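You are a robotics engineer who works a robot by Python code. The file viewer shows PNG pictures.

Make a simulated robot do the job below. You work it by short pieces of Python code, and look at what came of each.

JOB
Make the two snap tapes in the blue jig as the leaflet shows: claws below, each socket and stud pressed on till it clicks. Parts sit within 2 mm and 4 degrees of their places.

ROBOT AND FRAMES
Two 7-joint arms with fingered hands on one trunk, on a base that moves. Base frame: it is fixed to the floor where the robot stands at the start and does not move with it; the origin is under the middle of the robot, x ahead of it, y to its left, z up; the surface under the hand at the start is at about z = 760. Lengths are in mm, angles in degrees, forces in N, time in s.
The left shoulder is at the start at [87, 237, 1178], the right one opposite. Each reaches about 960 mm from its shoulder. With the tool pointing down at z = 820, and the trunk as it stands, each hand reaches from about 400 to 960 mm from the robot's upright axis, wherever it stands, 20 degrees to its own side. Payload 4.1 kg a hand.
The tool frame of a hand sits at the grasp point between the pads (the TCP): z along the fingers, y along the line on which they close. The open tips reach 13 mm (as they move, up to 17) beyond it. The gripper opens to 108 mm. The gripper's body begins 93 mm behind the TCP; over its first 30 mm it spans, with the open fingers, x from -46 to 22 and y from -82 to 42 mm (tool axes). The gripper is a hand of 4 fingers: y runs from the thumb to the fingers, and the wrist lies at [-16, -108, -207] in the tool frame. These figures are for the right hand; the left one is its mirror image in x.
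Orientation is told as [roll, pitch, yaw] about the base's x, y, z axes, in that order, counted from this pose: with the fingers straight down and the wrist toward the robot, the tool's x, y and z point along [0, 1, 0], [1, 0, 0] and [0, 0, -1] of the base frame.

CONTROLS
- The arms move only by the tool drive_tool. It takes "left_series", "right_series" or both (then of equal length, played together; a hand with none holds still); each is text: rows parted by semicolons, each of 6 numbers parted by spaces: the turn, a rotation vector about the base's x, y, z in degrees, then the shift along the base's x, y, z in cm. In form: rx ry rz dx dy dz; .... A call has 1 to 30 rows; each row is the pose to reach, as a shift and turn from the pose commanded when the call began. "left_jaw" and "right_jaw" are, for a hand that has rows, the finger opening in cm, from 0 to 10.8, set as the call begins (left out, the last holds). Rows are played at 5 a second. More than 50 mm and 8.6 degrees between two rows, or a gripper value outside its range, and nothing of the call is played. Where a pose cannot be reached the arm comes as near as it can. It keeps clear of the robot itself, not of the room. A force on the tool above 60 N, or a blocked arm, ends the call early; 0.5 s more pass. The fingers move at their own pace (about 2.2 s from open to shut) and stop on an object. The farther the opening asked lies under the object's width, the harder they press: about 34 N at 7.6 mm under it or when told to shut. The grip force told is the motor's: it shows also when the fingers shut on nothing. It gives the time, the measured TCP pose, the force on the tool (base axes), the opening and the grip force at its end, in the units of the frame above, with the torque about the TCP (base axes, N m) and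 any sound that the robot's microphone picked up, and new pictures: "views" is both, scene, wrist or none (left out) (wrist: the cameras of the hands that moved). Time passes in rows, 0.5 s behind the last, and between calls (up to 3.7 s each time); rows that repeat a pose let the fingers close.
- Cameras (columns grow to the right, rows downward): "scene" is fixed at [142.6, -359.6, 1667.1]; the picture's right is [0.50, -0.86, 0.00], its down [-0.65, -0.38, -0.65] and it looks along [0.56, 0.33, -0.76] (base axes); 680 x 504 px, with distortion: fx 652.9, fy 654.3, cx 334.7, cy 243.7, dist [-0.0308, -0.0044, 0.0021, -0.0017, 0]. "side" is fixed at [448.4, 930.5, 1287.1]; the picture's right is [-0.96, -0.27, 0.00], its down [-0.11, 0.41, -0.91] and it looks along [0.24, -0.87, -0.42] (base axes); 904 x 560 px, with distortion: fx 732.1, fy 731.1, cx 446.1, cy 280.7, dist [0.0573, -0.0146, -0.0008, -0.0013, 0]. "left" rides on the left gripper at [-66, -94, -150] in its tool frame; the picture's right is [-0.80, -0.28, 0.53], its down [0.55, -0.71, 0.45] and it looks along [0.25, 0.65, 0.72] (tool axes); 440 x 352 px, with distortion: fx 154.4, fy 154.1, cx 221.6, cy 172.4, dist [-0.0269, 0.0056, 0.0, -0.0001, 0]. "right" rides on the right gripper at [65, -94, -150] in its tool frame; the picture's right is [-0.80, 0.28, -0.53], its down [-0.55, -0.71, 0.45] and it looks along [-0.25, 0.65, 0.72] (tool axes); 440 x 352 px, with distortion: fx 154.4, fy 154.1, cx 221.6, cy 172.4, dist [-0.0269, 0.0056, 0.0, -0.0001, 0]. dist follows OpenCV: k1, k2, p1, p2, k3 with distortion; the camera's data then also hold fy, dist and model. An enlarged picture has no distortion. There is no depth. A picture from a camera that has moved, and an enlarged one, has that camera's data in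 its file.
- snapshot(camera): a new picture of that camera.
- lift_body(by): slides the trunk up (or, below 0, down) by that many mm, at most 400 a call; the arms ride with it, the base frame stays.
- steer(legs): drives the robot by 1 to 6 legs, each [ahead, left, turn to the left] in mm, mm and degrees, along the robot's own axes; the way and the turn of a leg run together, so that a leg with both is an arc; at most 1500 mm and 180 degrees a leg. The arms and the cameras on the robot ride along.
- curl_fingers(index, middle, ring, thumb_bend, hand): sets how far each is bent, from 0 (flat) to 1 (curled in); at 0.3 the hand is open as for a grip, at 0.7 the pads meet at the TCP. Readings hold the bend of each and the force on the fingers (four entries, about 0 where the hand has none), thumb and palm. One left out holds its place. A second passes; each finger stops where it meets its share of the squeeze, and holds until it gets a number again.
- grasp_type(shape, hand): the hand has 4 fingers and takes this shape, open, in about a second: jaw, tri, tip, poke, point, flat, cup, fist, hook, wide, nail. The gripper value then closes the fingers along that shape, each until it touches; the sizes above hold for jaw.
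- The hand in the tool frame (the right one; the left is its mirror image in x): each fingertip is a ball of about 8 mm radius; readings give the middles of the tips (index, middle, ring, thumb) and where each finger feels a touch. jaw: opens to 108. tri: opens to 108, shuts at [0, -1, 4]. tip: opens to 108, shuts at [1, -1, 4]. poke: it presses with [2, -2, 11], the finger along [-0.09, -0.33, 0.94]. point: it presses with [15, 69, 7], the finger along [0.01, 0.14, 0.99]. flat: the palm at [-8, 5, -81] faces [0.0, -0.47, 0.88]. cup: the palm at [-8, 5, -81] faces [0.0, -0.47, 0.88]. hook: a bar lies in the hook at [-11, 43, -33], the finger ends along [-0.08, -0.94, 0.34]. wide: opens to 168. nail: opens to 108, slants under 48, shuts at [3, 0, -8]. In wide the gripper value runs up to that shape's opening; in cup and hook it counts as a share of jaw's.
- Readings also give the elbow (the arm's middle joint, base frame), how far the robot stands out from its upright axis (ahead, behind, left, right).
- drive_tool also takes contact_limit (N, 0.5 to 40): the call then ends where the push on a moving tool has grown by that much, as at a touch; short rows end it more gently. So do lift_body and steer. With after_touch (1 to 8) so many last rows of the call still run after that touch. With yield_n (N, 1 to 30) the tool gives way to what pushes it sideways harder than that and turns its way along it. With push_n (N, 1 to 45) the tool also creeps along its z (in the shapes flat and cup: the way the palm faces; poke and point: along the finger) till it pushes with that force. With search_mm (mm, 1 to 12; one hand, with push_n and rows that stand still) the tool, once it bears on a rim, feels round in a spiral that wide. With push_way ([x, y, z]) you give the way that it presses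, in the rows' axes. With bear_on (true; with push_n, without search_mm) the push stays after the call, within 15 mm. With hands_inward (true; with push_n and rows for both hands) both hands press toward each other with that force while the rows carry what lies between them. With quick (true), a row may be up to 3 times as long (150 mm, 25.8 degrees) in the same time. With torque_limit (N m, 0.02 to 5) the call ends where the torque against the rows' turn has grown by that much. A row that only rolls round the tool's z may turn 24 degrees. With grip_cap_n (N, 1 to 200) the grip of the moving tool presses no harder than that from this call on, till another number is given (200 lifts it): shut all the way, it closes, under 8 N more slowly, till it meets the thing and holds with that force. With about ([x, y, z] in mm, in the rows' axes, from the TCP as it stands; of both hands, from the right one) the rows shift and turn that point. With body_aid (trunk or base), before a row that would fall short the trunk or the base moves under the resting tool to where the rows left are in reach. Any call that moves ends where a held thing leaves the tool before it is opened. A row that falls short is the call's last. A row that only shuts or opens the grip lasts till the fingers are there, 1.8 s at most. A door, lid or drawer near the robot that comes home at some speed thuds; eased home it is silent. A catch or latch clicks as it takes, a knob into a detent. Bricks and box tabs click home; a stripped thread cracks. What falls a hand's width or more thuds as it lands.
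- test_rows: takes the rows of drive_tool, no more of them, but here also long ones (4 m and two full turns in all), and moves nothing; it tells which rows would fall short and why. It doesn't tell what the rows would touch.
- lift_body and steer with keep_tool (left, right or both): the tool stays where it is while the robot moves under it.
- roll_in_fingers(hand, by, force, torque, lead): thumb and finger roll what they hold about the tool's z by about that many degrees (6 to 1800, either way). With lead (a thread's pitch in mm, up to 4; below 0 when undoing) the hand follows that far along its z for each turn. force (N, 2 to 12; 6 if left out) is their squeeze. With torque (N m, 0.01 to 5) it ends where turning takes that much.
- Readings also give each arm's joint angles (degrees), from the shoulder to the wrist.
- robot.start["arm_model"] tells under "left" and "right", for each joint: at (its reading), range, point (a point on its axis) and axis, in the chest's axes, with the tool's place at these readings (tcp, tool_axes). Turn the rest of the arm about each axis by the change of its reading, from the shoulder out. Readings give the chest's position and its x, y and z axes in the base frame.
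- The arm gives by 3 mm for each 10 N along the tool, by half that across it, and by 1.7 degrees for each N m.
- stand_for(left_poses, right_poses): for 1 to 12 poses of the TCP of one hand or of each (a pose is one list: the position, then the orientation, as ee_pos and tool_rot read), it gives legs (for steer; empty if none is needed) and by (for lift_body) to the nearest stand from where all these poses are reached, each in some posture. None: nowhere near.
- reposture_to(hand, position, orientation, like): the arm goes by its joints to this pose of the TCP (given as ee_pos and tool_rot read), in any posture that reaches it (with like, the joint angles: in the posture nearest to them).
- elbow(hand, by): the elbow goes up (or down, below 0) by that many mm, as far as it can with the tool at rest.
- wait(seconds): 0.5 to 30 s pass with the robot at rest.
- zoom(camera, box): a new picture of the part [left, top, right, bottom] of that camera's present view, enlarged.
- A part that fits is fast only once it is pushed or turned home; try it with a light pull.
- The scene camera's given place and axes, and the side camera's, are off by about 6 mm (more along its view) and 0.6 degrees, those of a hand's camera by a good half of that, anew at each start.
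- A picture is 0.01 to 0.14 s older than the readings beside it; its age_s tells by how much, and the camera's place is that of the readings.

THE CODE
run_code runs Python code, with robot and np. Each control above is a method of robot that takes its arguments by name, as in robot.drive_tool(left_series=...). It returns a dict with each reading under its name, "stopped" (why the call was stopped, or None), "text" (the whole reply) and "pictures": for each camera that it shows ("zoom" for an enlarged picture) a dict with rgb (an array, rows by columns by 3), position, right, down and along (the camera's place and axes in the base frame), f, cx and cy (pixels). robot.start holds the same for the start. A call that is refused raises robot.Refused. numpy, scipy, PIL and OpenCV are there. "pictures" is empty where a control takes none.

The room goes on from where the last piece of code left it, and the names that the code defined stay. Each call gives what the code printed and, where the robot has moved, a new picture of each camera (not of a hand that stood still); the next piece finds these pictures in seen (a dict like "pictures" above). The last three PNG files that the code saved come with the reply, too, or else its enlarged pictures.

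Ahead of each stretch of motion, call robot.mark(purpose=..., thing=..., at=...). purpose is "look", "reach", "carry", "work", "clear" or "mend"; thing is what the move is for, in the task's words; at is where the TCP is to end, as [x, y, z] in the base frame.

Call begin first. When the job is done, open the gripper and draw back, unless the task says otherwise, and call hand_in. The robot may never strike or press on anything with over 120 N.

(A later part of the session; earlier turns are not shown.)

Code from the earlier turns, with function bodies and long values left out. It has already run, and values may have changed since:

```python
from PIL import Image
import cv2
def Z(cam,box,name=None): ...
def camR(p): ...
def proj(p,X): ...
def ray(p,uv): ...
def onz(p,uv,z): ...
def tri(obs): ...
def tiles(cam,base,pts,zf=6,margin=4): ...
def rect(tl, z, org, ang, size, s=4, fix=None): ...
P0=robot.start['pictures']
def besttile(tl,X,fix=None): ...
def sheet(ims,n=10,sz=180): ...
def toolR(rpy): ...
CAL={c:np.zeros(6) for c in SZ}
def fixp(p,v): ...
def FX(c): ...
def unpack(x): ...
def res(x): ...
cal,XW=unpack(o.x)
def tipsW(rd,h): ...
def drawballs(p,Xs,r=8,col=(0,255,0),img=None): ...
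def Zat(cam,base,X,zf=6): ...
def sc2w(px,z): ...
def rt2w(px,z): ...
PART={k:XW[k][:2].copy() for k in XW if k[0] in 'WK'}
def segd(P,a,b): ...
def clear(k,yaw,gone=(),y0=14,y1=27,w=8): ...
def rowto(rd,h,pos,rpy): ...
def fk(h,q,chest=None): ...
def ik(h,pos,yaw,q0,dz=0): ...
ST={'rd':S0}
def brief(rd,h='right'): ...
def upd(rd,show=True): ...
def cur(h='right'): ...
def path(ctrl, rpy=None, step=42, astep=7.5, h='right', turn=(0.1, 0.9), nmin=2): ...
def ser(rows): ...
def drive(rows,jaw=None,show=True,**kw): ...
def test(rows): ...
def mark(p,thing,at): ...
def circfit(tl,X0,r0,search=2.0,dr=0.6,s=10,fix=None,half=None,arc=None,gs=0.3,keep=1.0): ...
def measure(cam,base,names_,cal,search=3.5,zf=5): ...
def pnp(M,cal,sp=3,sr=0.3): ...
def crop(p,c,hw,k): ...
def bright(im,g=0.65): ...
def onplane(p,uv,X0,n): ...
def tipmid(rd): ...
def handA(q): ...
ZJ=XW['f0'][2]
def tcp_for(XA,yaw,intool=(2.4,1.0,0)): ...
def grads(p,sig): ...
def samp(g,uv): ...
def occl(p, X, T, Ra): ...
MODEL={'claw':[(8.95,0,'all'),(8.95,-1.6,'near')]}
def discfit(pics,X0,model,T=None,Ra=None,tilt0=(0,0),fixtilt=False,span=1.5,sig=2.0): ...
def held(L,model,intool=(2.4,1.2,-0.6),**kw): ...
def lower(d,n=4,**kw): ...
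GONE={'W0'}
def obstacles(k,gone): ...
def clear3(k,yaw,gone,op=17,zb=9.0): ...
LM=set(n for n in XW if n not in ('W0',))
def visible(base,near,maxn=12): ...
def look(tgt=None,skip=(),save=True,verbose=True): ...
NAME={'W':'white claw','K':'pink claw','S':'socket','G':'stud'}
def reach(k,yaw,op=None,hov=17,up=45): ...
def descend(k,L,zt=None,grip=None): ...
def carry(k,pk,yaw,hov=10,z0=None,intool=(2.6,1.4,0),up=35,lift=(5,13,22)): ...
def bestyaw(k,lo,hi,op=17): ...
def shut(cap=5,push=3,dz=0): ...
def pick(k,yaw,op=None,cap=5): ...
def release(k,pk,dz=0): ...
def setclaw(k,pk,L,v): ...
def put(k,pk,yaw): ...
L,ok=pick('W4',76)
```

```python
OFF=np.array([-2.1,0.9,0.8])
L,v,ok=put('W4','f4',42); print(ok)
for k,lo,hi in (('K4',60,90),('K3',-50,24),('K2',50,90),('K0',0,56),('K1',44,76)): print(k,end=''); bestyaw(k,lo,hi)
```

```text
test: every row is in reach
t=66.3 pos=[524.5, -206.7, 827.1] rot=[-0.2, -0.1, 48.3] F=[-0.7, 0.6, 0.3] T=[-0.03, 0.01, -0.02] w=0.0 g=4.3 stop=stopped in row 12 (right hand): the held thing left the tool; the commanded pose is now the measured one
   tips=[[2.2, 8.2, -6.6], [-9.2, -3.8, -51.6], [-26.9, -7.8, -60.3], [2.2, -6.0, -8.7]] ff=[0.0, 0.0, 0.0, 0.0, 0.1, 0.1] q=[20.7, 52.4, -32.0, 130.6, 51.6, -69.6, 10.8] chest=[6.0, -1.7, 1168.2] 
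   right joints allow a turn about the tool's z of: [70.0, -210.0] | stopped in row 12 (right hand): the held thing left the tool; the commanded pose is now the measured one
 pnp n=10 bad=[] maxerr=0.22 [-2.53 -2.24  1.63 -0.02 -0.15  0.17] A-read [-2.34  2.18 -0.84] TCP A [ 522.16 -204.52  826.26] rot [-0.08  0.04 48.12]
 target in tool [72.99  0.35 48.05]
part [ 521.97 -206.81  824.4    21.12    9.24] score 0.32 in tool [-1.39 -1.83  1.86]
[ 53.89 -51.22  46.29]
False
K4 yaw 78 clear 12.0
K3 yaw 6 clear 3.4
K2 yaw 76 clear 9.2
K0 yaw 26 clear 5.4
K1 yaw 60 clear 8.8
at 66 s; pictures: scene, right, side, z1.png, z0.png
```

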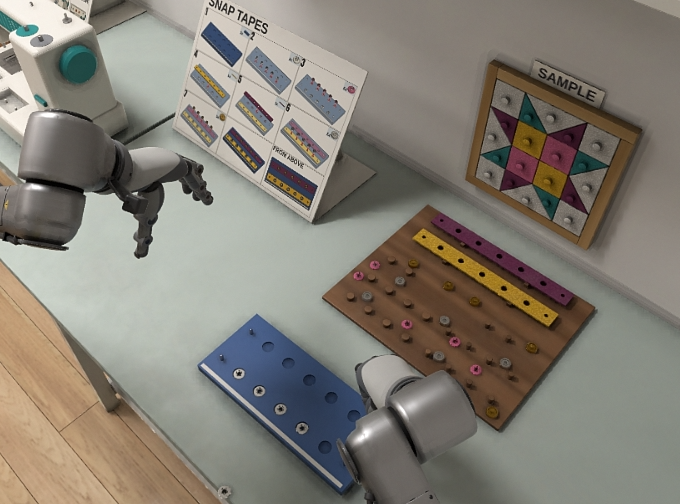

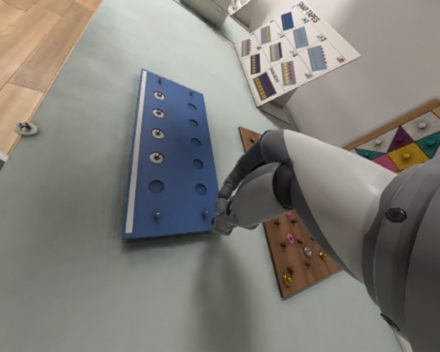

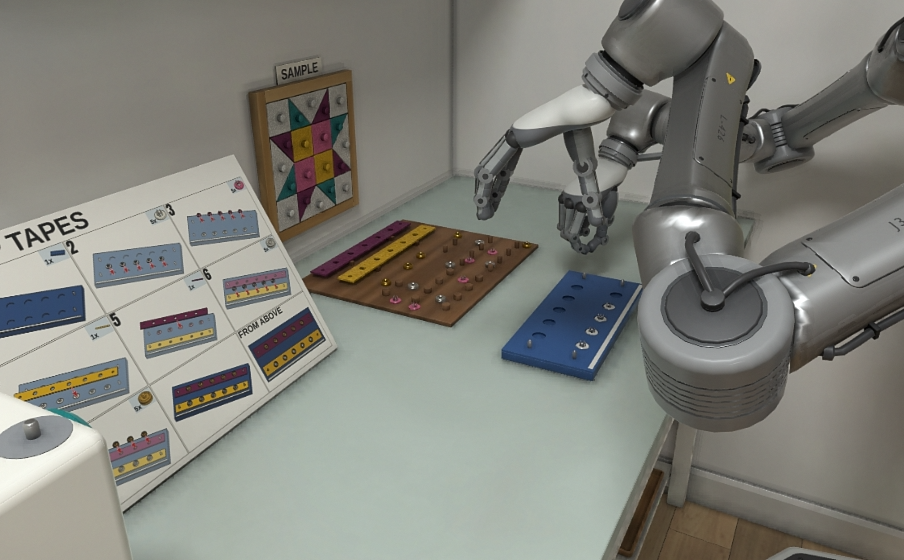

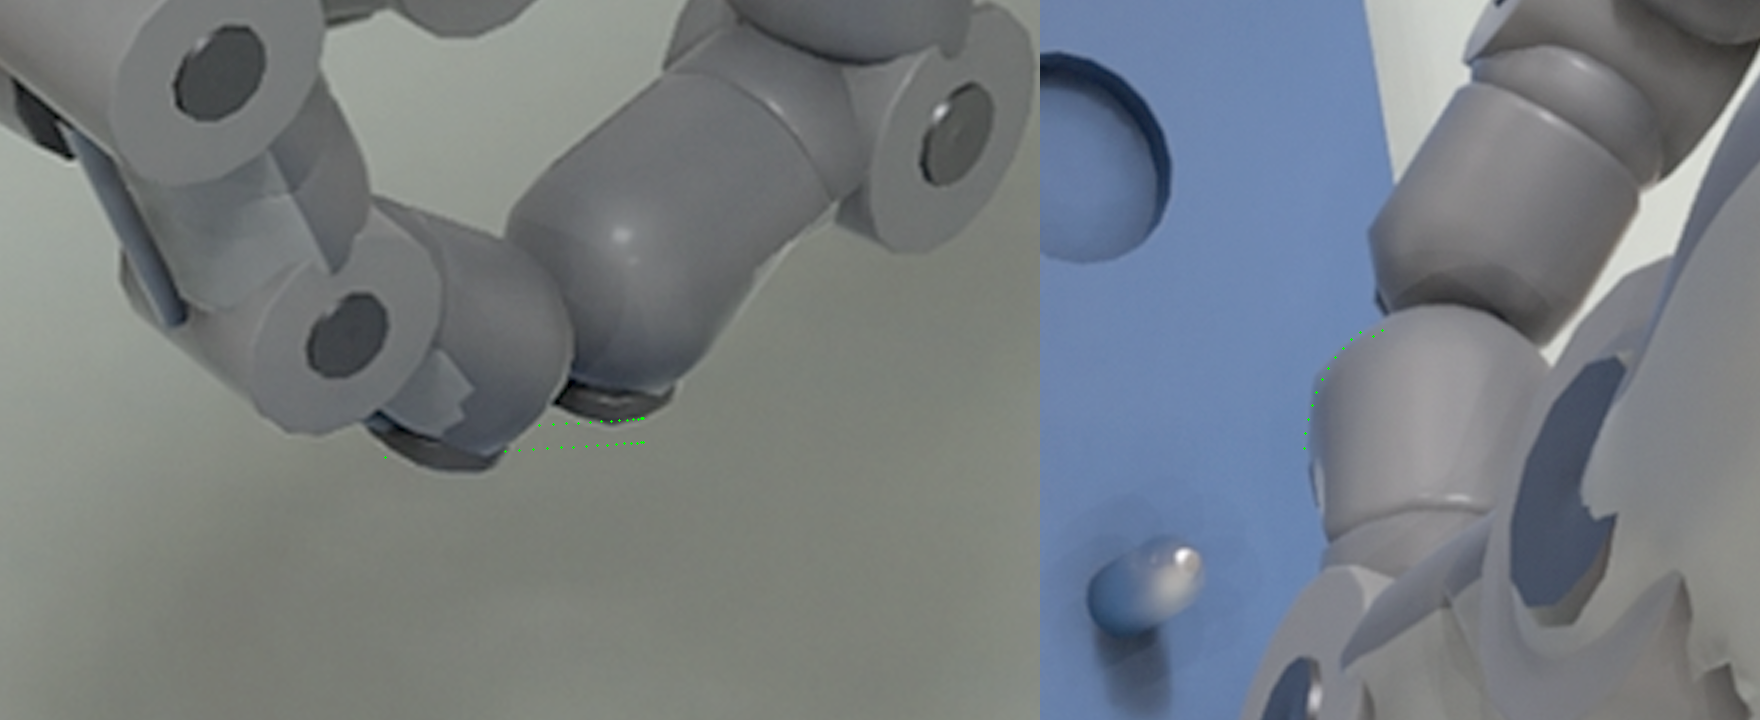

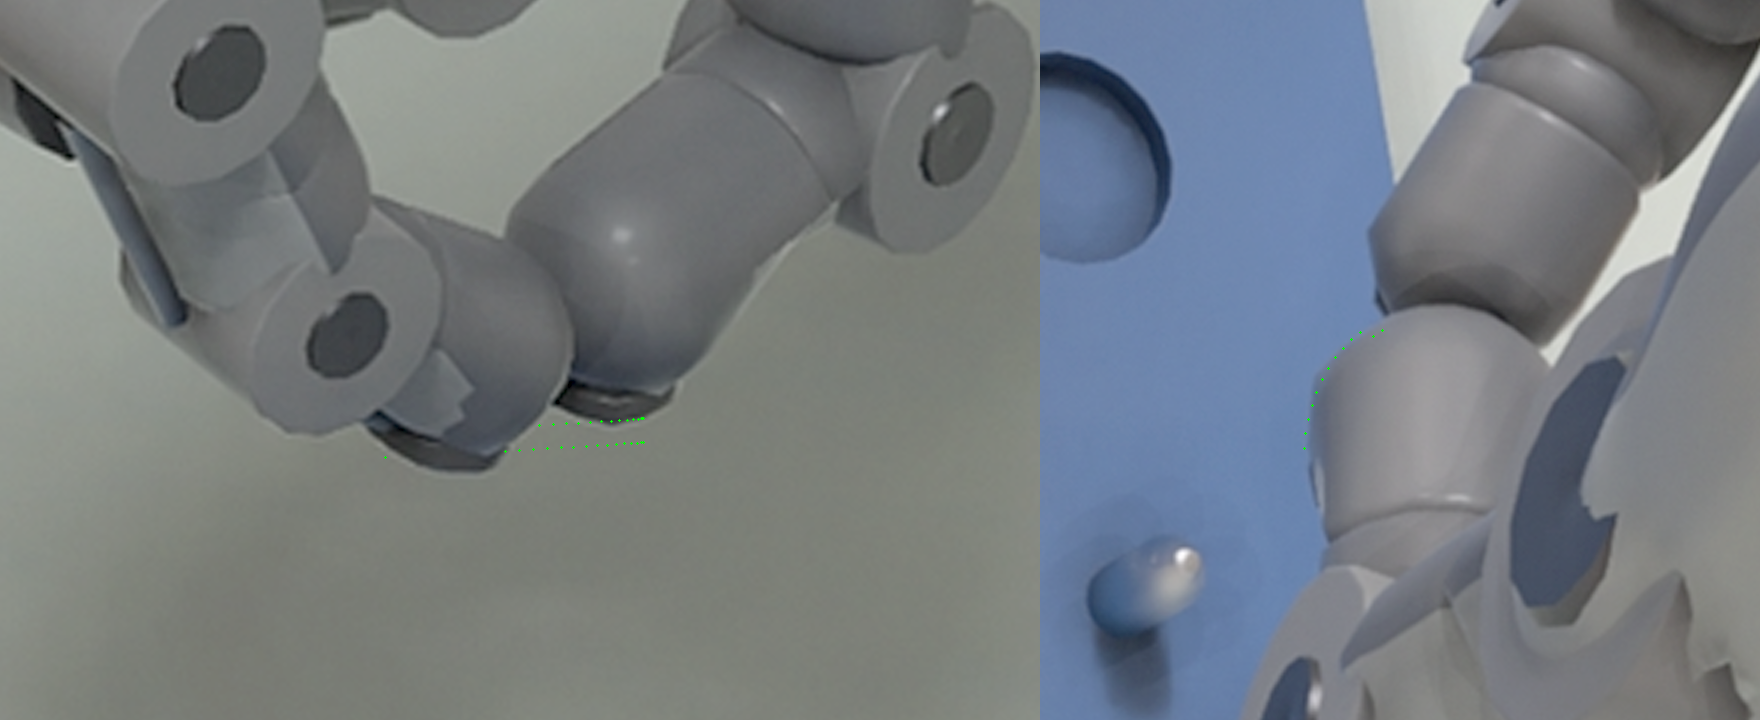

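```python
a=Z('scene',[170,430,283,504],'z1.png'); b=Z('right',[0,100,73,158]); c=Z('side',[600,270,750,400],'z3.png')
Image.fromarray(cv2.resize(b['rgb'],None,fx=2,fy=2,interpolation=cv2.INTER_CUBIC)).save('z2.png')
print(onz(fixp(P0['scene'],CAL['scene']),[225,492],765), onz(L['q'],[27,129],765))
lb=robot.snapshot(camera='left')['pictures']['left']; print(proj(lb,onz(L['q'],[27,129],765)),lb['position'])
```

```text
[[347.5  -66.04 765.  ]] [[349.37 -66.6  765.  ]]
[[528.09 332.6 ]] [ 463.6   66.6 1158.4]
at 66 s; pictures: z1.png, z3.png, z2.png
```

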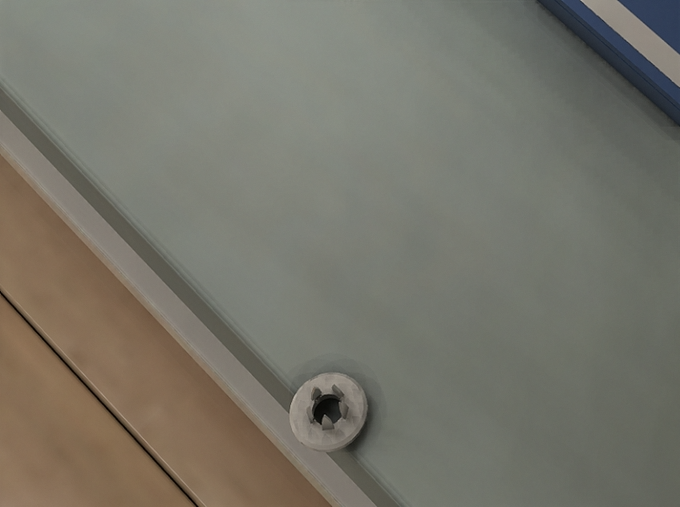

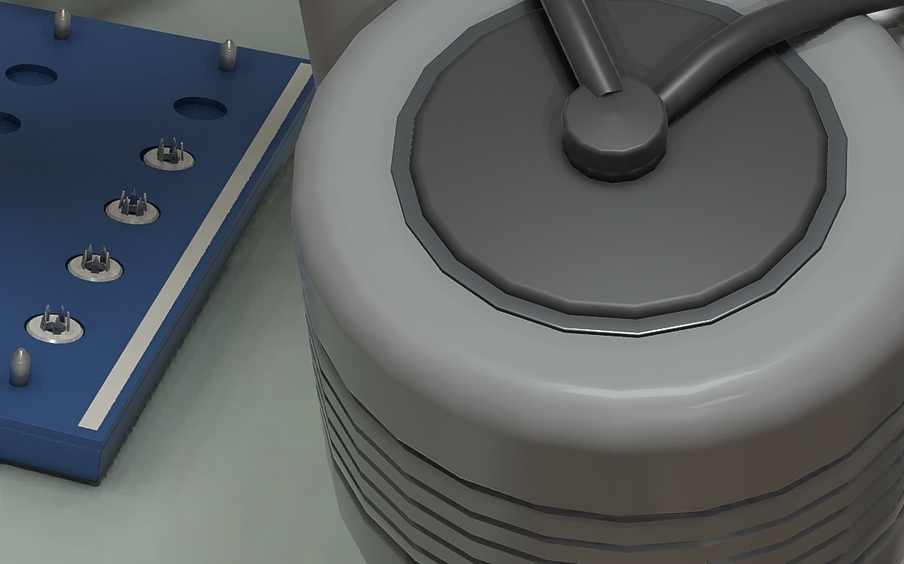

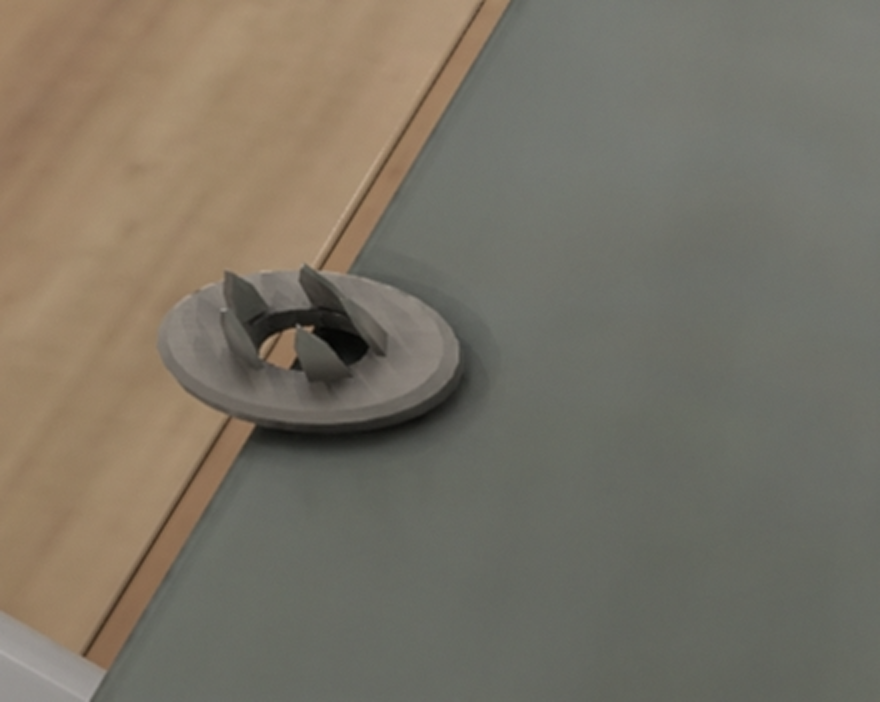

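```python
sc=fixp(a,CAL['scene']); wr=fixp(b,L['v'])
X,e=tri([(sc,(328.5,411)),(wr,(310/2,346/2))]); print(X,e)
sc2=crop(sc,proj(sc,X)[0],(90,90),4); wr2=crop(wr,proj(wr,X)[0],(120,120),3)
vv,s,ims=discfit([sc2,wr2],X,MODEL['claw'],span=0.8,sig=2.5); print(vv,s)
Image.fromarray(np.hstack(ims)).save('z1.png')
zt=vv[2]-2.25
print('edge wrist',onz(wr,np.array([[512,0],[350,272],[255,425],[90,700]])/2,zt))
print('edge scene',onz(sc,[[0,80],[200,285],[402,505]],zt))
Image.fromarray(rect([wr],zt,vv[:2],0,(50,50),s=14)[0]).save('z2.png')
q0=np.array(ST['rd']['right_joint angles'])
for dz in (0,60,120):
    for y in (10,30,45,60,75,90):
        q,e,el=ik('right',np.array([350,-67,765.]),y,q0,dz); print(dz,y,np.round(q),round(e,1),np.round(el))
for y in (30,45,60,75,90):
    print(y,robot.test_rows(right_series=rowto(ST['rd'],'right',[350,-68,790],[0,0,y]))['text'].split('\n')[0])
```

```text
[347.93 -64.56 762.87] [0.028793734762673256, 0.028793734762747082]
[347.97 -64.32 762.87   0.32   0.39] 1.849278805354997
edge wrist [[ 357.94  -14.44  760.62]
 [ 349.14  -53.44  760.62]
 [ 344.66  -72.33  760.62]
 [ 337.96 -101.8   760.62]]
edge scene [[373.28  54.31 760.62]
 [357.15 -19.73 760.62]
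 [339.6  -91.15 760.62]]
0 10 [-17.  -0. -48. 137. -28. -90.  19.] 0.0 [ -17. -212.  795.]
0 30 [-15.   3. -43. 141. -11. -91.   2.] 0.0 [  -2. -234.  792.]
0 45 [-11.   8. -40. 143.   4. -93.  -6.] 0.0 [  25. -270.  789.]
0 60 [  0.  25. -45. 144.  22. -87.   0.] 0.0 [  99. -383.  813.]
0 75 [ 10.  36. -49. 143.  37. -78.  -3.] 0.0 [ 162. -445.  856.]
0 90 [ 15.  39. -49. 141.  51. -77. -15.] 0.0 [ 196. -457.  875.]
60 10 [-16.   9. -51. 129. -26. -81.  32.] 0.0 [ -16. -276.  856.]
60 30 [-11.  18. -50. 133.  -9. -78.  19.] 0.0 [  15. -332.  860.]
60 45 [ -1.  31. -56. 135.   4. -73.  21.] 0.0 [  87. -416.  888.]
60 60 [ 26.  49. -82. 135.   9. -56.  38.] 0.0 [ 238. -499.  995.]
60 75 [ 35.  52. -88. 134.  20. -46.  26.] 0.0 [ 277. -505. 1033.]
60 90 [ 15.  41. -56. 133.  47. -67. -18.] 0.0 [ 190. -467.  941.]
120 10 [-13.  17. -55. 121. -25. -72.  44.] 0.0 [   1. -324.  920.]
120 30 [ -9.  24. -55. 124. -10. -66.  29.] 0.0 [  29. -373.  931.]
120 45 [ -3.  31. -57. 126.   2. -62.  19.] 0.0 [  68. -413.  946.]
120 60 [  3.  37. -60. 126.  15. -58.   9.] 0.0 [ 113. -446.  967.]
120 75 [  9.  40. -61. 126.  30. -57.  -6.] 0.0 [ 151. -461.  984.]
120 90 [ 14.  41. -61. 125.  44. -58. -22.] 0.0 [ 183. -463.  995.]
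30 every row is in reach
45 every row is in reach
60 every row is in reach
75 every row is in reach
90 every row is in reach
at 66 s; pictures: scene, side, z1.png, z2.png
```

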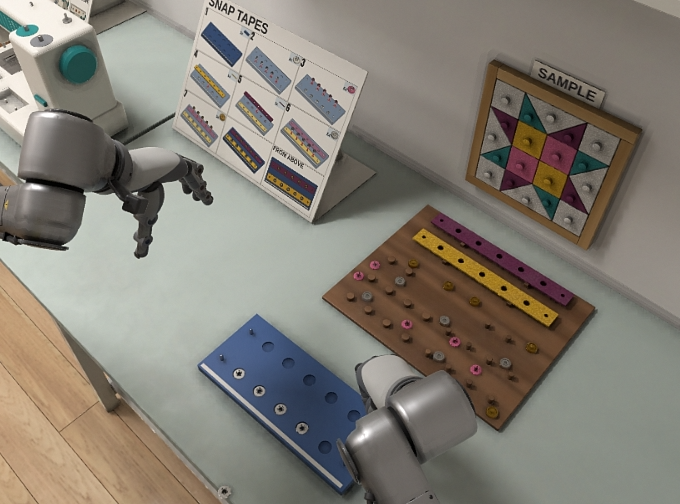

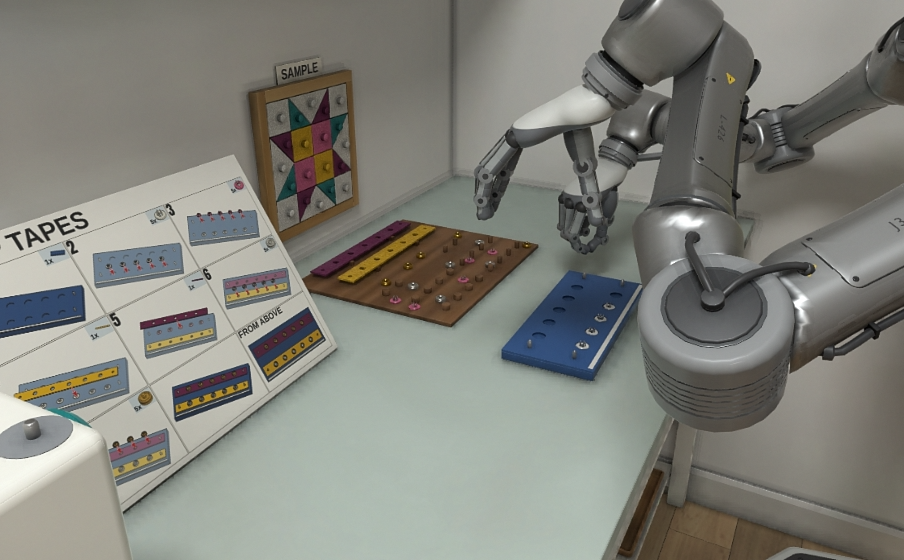

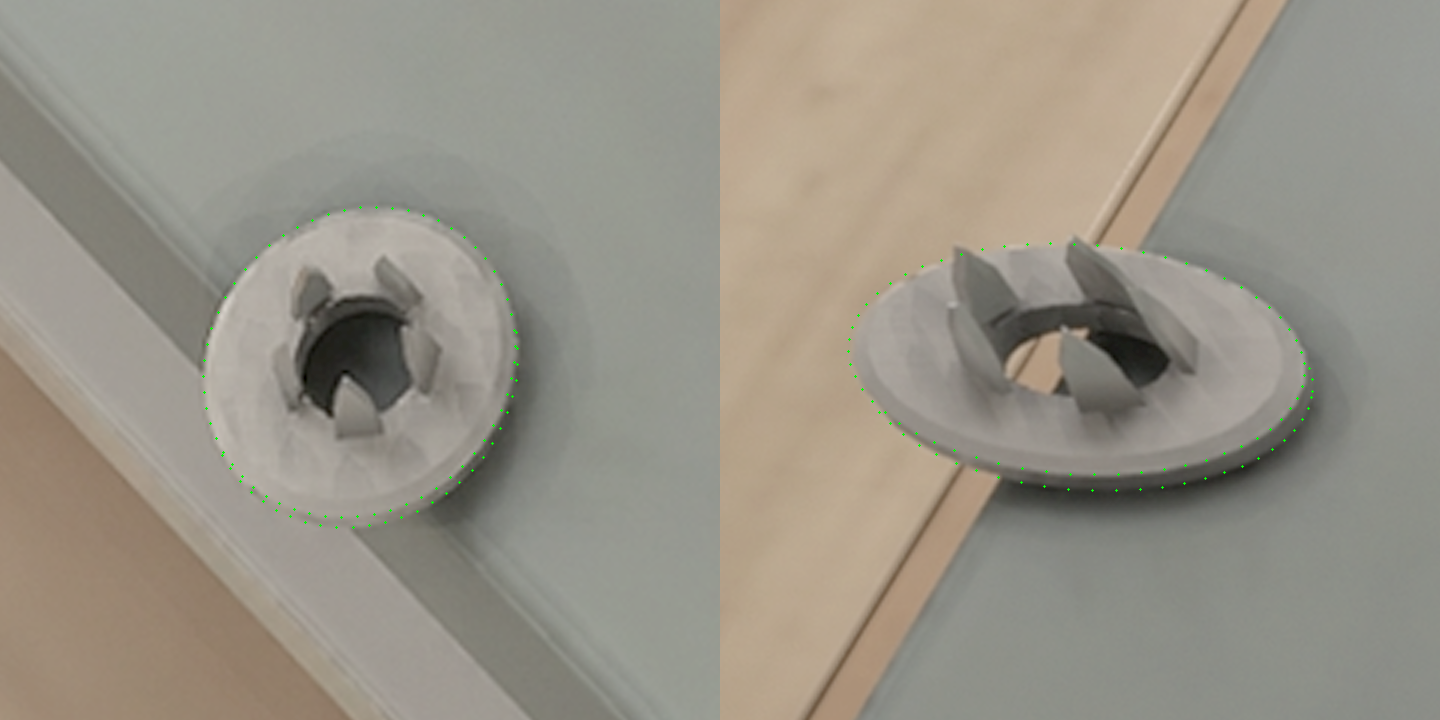

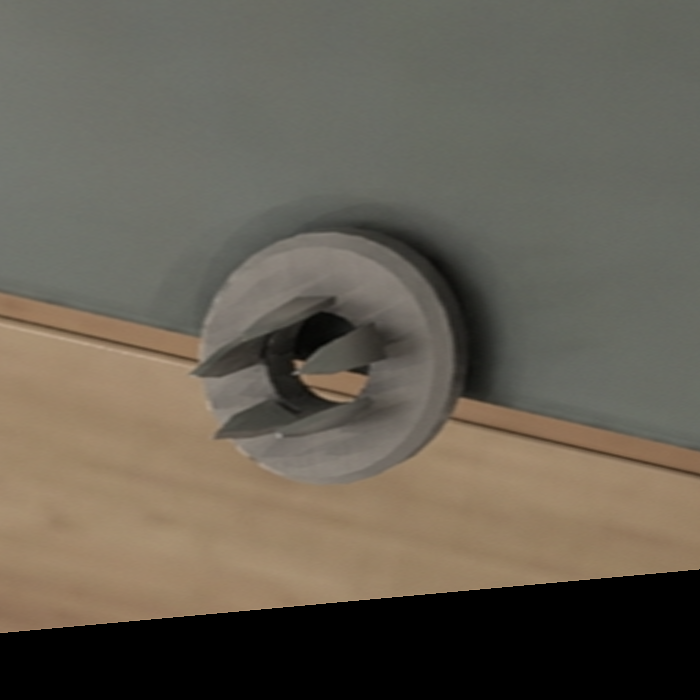

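```python
ZTAB=760.6; XW['W4']=vv[:3].copy(); PART['W4']=vv[:2].copy(); LM.add('W4'); GONE.discard('W4')
GRIP=np.array([1.5,0.9,0])
yaw=30; tgt=tcp_for(np.r_[PART['W4'],ZTAB+19],yaw,(1.0,0.6,0)); p0,_=cur()
rows=path([np.r_[tgt[:2]+[25,-15],828],tgt],[0,0,yaw],step=32)
print(len(rows),robot.test_rows(right_series=ser(np.vstack([rows,rows[-1]+[0,0,0,0,0,-1.8],rows[-1]+[0,0,0,1.2,.7,-1.8]])))['text'])
mark('mend','white claw',tgt-[0,0,18])
if test(rows):
    drive(rows,jaw=21); L=look(np.r_[PART['W4'],ZTAB]); print(list(L['M']))
```

```text
10 every row is in reach
right fingertips at the last pose, as now bent (base frame): [[368.0, -51.0, 768.0], [363.0, -68.0, 812.0], [369.0, -85.0, 821.0], [356.0, -59.0, 770.0]]
test: every row is in reach
t=69.7 pos=[351.3, -65.4, 778.0] rot=[-0.1, 0.2, 30.4] F=[0.4, 0.6, -0.2] T=[0.03, -0.01, -0.04] w=21.5 g=0.1 stop=None
   tips=[[2.0, 17.6, -8.3], [-9.2, -3.8, -51.6], [-26.9, -7.8, -60.3], [-0.3, -19.3, -8.2]] ff=[0.0, 0.1, 0.0, 0.1, 0.0, 0.0] q=[-11.1, 5.0, -44.8, 142.5, -9.9, -94.4, 6.0] chest=[2.0, 0.9, 1168.9] 
   right joints allow a turn about the tool's z of: [30.0, -290.0]
 pnp n=1 bad=[] maxerr=0.0 [-1.49 -1.09  0.21  0.05 -0.19  0.1 ] A-read [-2.87  1.81  1.73] TCP A [348.43 -63.59 779.73] rot [-0.08  0.33 30.1 ]
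 target in tool [-0.38 -0.66 19.13]
['f0']
at 70 s; pictures: scene, right, side, z1.png
```

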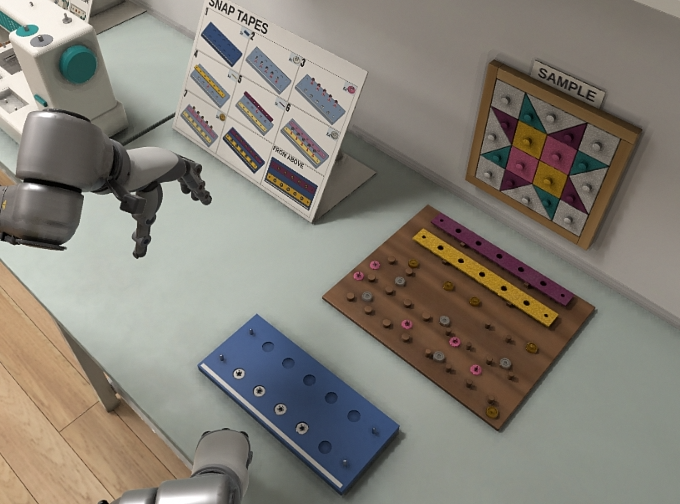

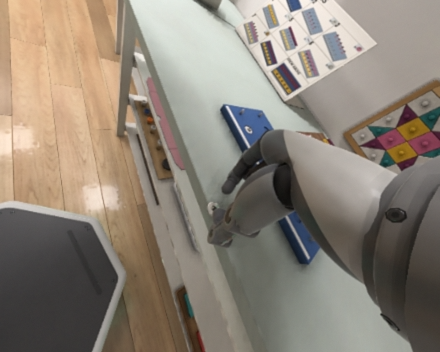

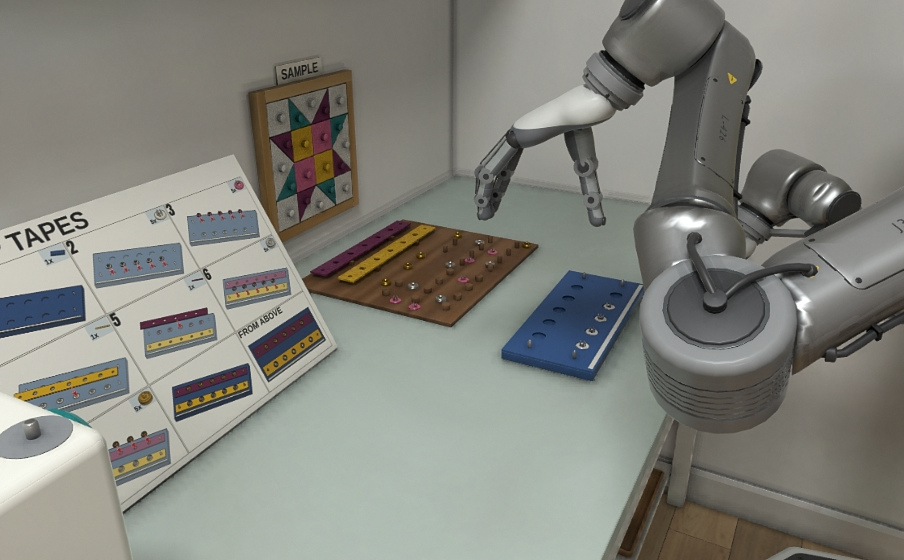

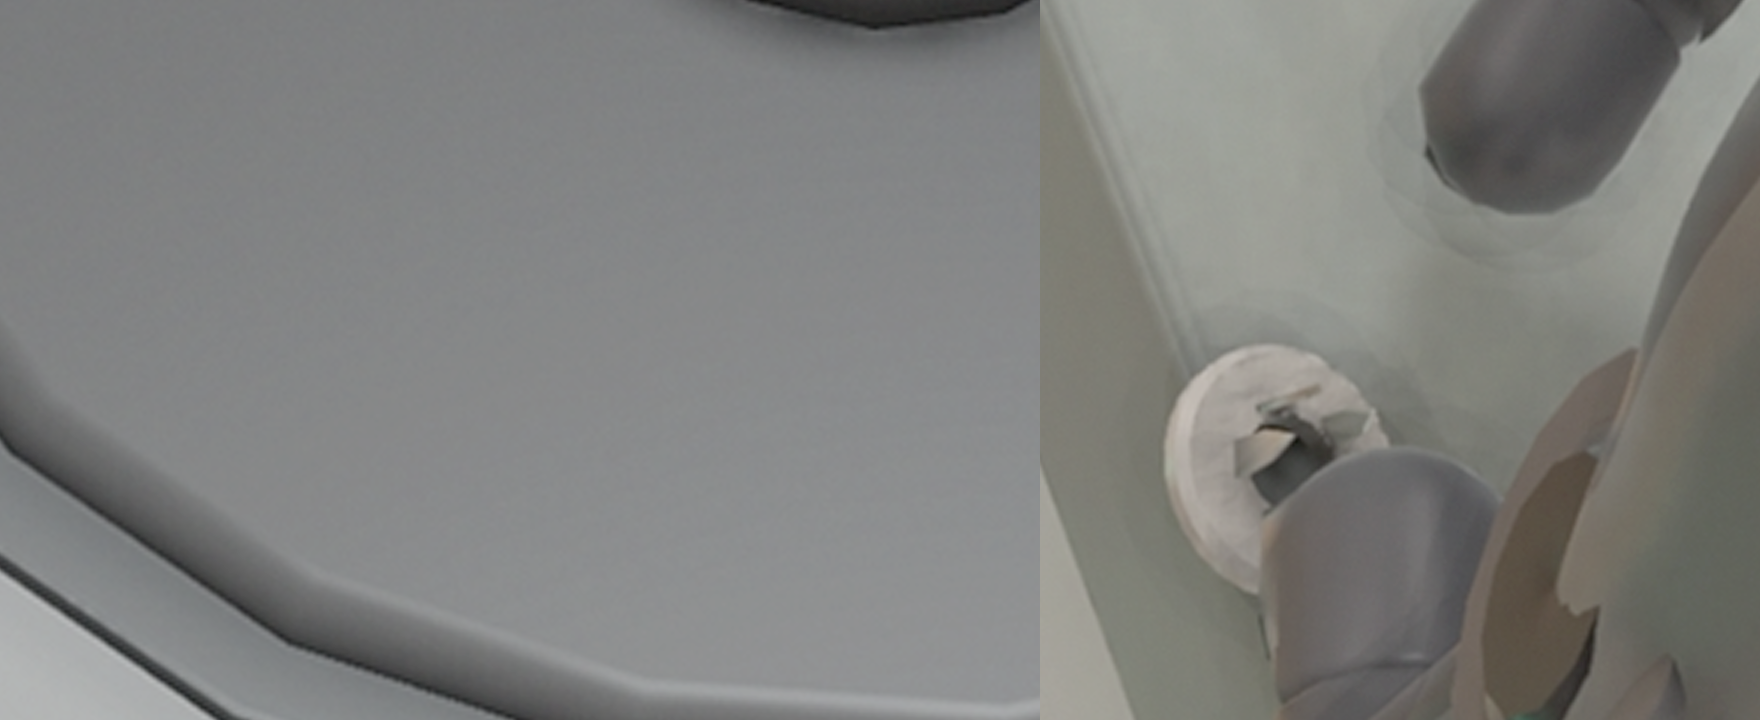

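```python
def intool(L,model,zref,guess,span=2.0):
    # place of a flat-lying part in the tool frame from the hand camera alone, its height given
    g=np.array(guess,float); X0=L['pa']+L['Ra']@np.r_[g[:2],0]; X0[2]=zref
    v,s,ims=discfit([L['wa2']],X0,model,L['T'],L['Ra'],fixtilt=True,span=span)
    X=onz(L['wa2'],proj(L['wa2'],v[:3]),zref)[0]; Image.fromarray(ims[0]).save('z2.png')
    t=L['Ra'].T@(X-L['pa']); print(' part',X,'free fit z',round(v[2],2),'in tool',t,'score',round(s,2)); return X,t
X,t=intool(L,MODEL['claw'],762.87,(0,0))
d=X-L['pa']-L['Ra']@np.array([0.7,0.2,0]); d[2]=ZTAB+1.6-L['pa'][2]; print(d)
if np.hypot(d[0],d[1])<4:
    lower(d,n=6,contact_limit=2); L=look(np.r_[PART['W4'],ZTAB]); X,t=intool(L,MODEL['claw'],762.87,(0.7,0.2))
```

```text
part [347.74 -64.46 762.87] free fit z 763.15 in tool [-0.38 -0.94 16.87] score 0.73
[ -0.52  -1.57 -17.53]
t=71.2 pos=[350.3, -66.4, 760.5] rot=[-0.1, 0.3, 30.4] F=[-0.8, -0.1, -0.4] T=[0.0, 0.0, -0.03] w=21.5 g=0.2 stop=None
   tips=[[2.0, 17.6, -8.3], [-9.2, -3.8, -51.6], [-26.9, -7.8, -60.3], [-0.3, -19.3, -8.2]] ff=[0.0, 0.1, 0.1, 0.1, 0.0, 0.1] q=[-9.3, 12.3, -48.0, 141.1, -8.4, -90.2, 13.9] chest=[2.7, -0.1, 1169.0] 
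   right joints allow a turn about the tool's z of: [40.0, -310.0]
 pnp n=2 bad=[] maxerr=0.06 [-1.66  0.54  0.87  0.03 -0.2   0.06] A-read [-2.74  0.62  2.49] TCP A [347.56 -65.78 762.99] rot [-0.03  0.33 30.1 ]
 target in tool [1.05 1.1  2.38]
 part [347.5  -64.49 762.87] free fit z 763.53 in tool [1.14 0.6  0.12] score 0.81
at 71 s; pictures: scene, right, side, z1.png, z2.png
```

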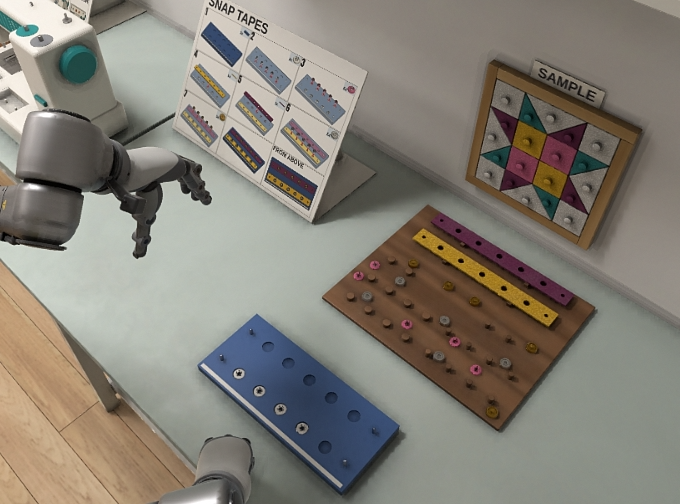

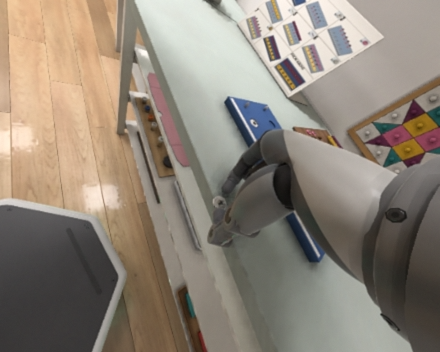

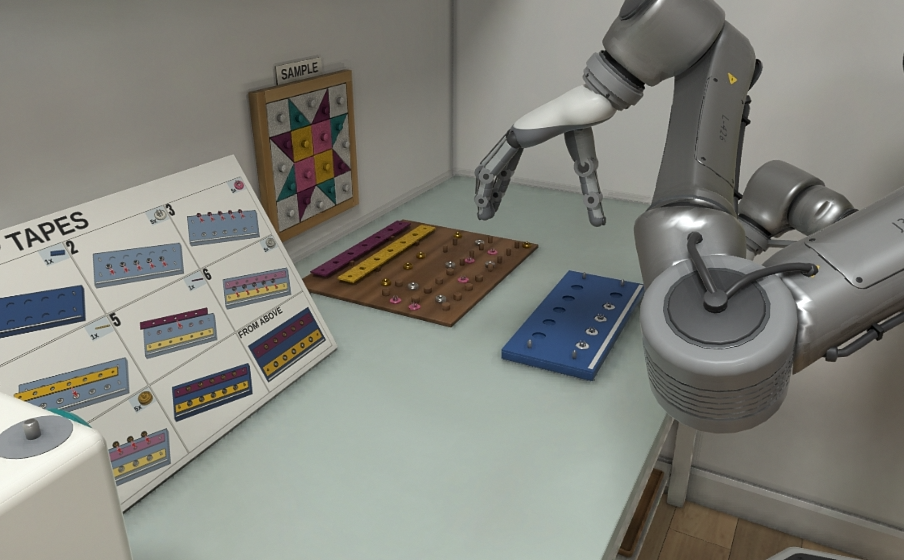

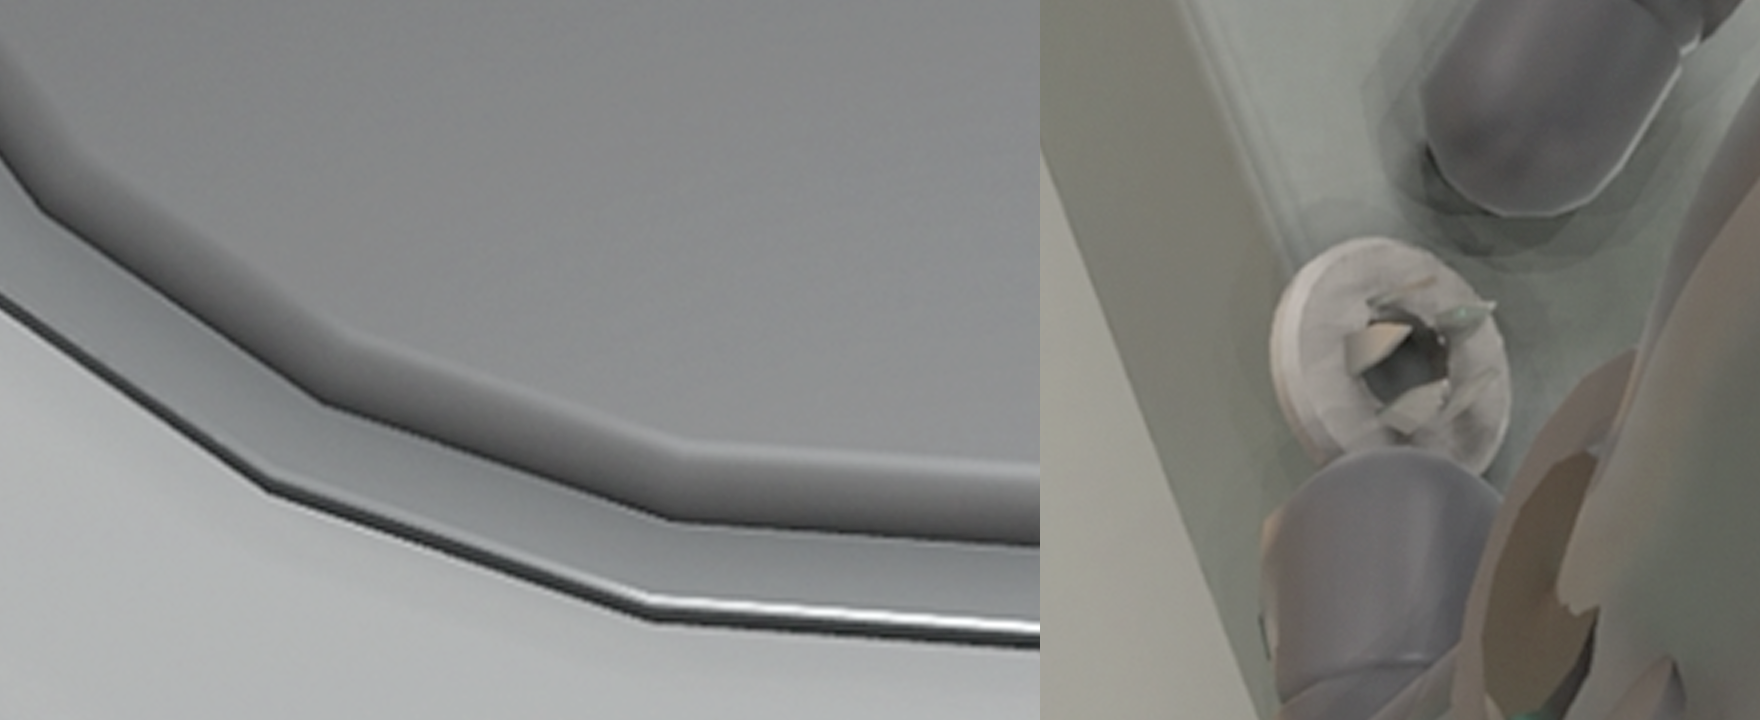

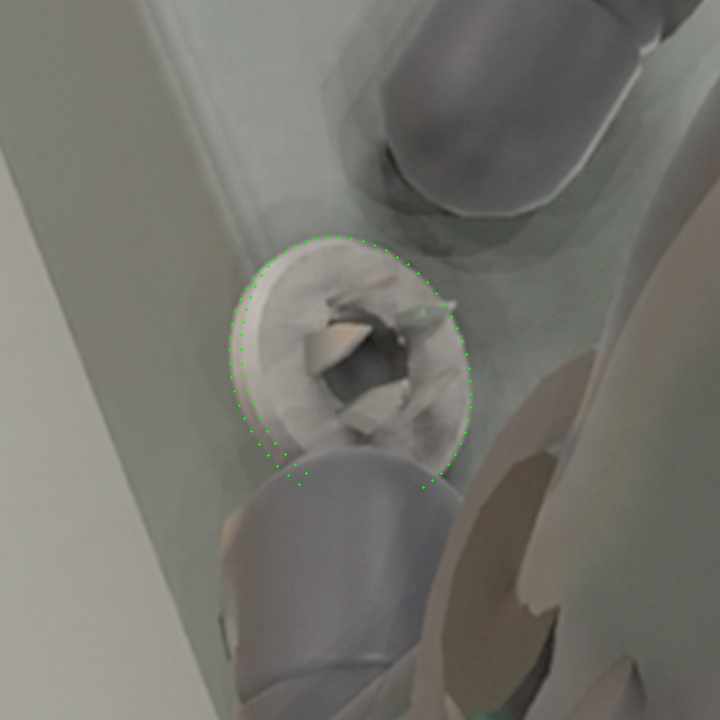

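```python
drive([[0,0,0,0,0,-.09],[0,0,0,0,0,-.17]],contact_limit=2)
L=look(np.r_[PART['W4'],ZTAB]); X,t=intool(L,MODEL['claw'],762.87,(1.3,0.8),span=1)
```

```text
t=72.4 pos=[351.5, -66.6, 761.0] rot=[-0.1, 0.2, 30.4] F=[1.0, -0.5, 1.1] T=[0.01, 0.0, -0.02] w=20.7 g=0.0 stop=stopped in row 2 (right hand): the force on the tool changed by as much as was asked; the commanded pose now lies on the row's line, as far along as the tool got
   tips=[[2.4, 17.3, -6.9], [-9.2, -3.8, -51.6], [-26.9, -7.8, -60.3], [-0.3, -19.3, -8.2]] ff=[1.3, 0.0, 0.0, 0.0, 0.0, 0.1] q=[-9.2, 12.3, -47.9, 141.0, -8.3, -90.0, 13.9] chest=[2.7, -0.1, 1169.0] 
   right_touch: [[6.0, 15.7, 1.7], -, -, -] | right joints allow a turn about the tool's z of: [40.0, -310.0] | stopped in row 2 (right hand): the force on the tool changed by as much as was asked; the commanded pose now lies on the row's line, as far along as the tool got
 pnp n=2 bad=[] maxerr=0.11 [-1.05 -0.1   1.36  0.06 -0.21  0.03] A-read [-1.56  0.56  0.45] TCP A [349.94 -66.04 761.45] rot [-0.07  0.17 30.17]
 target in tool [ 2.47 -0.83  0.85]
 part [348.5  -64.58 762.87] free fit z 762.62 in tool [ 1.98 -0.51 -1.42] score 0.82
at 72 s; pictures: scene, side, z1.png, z2.png
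```

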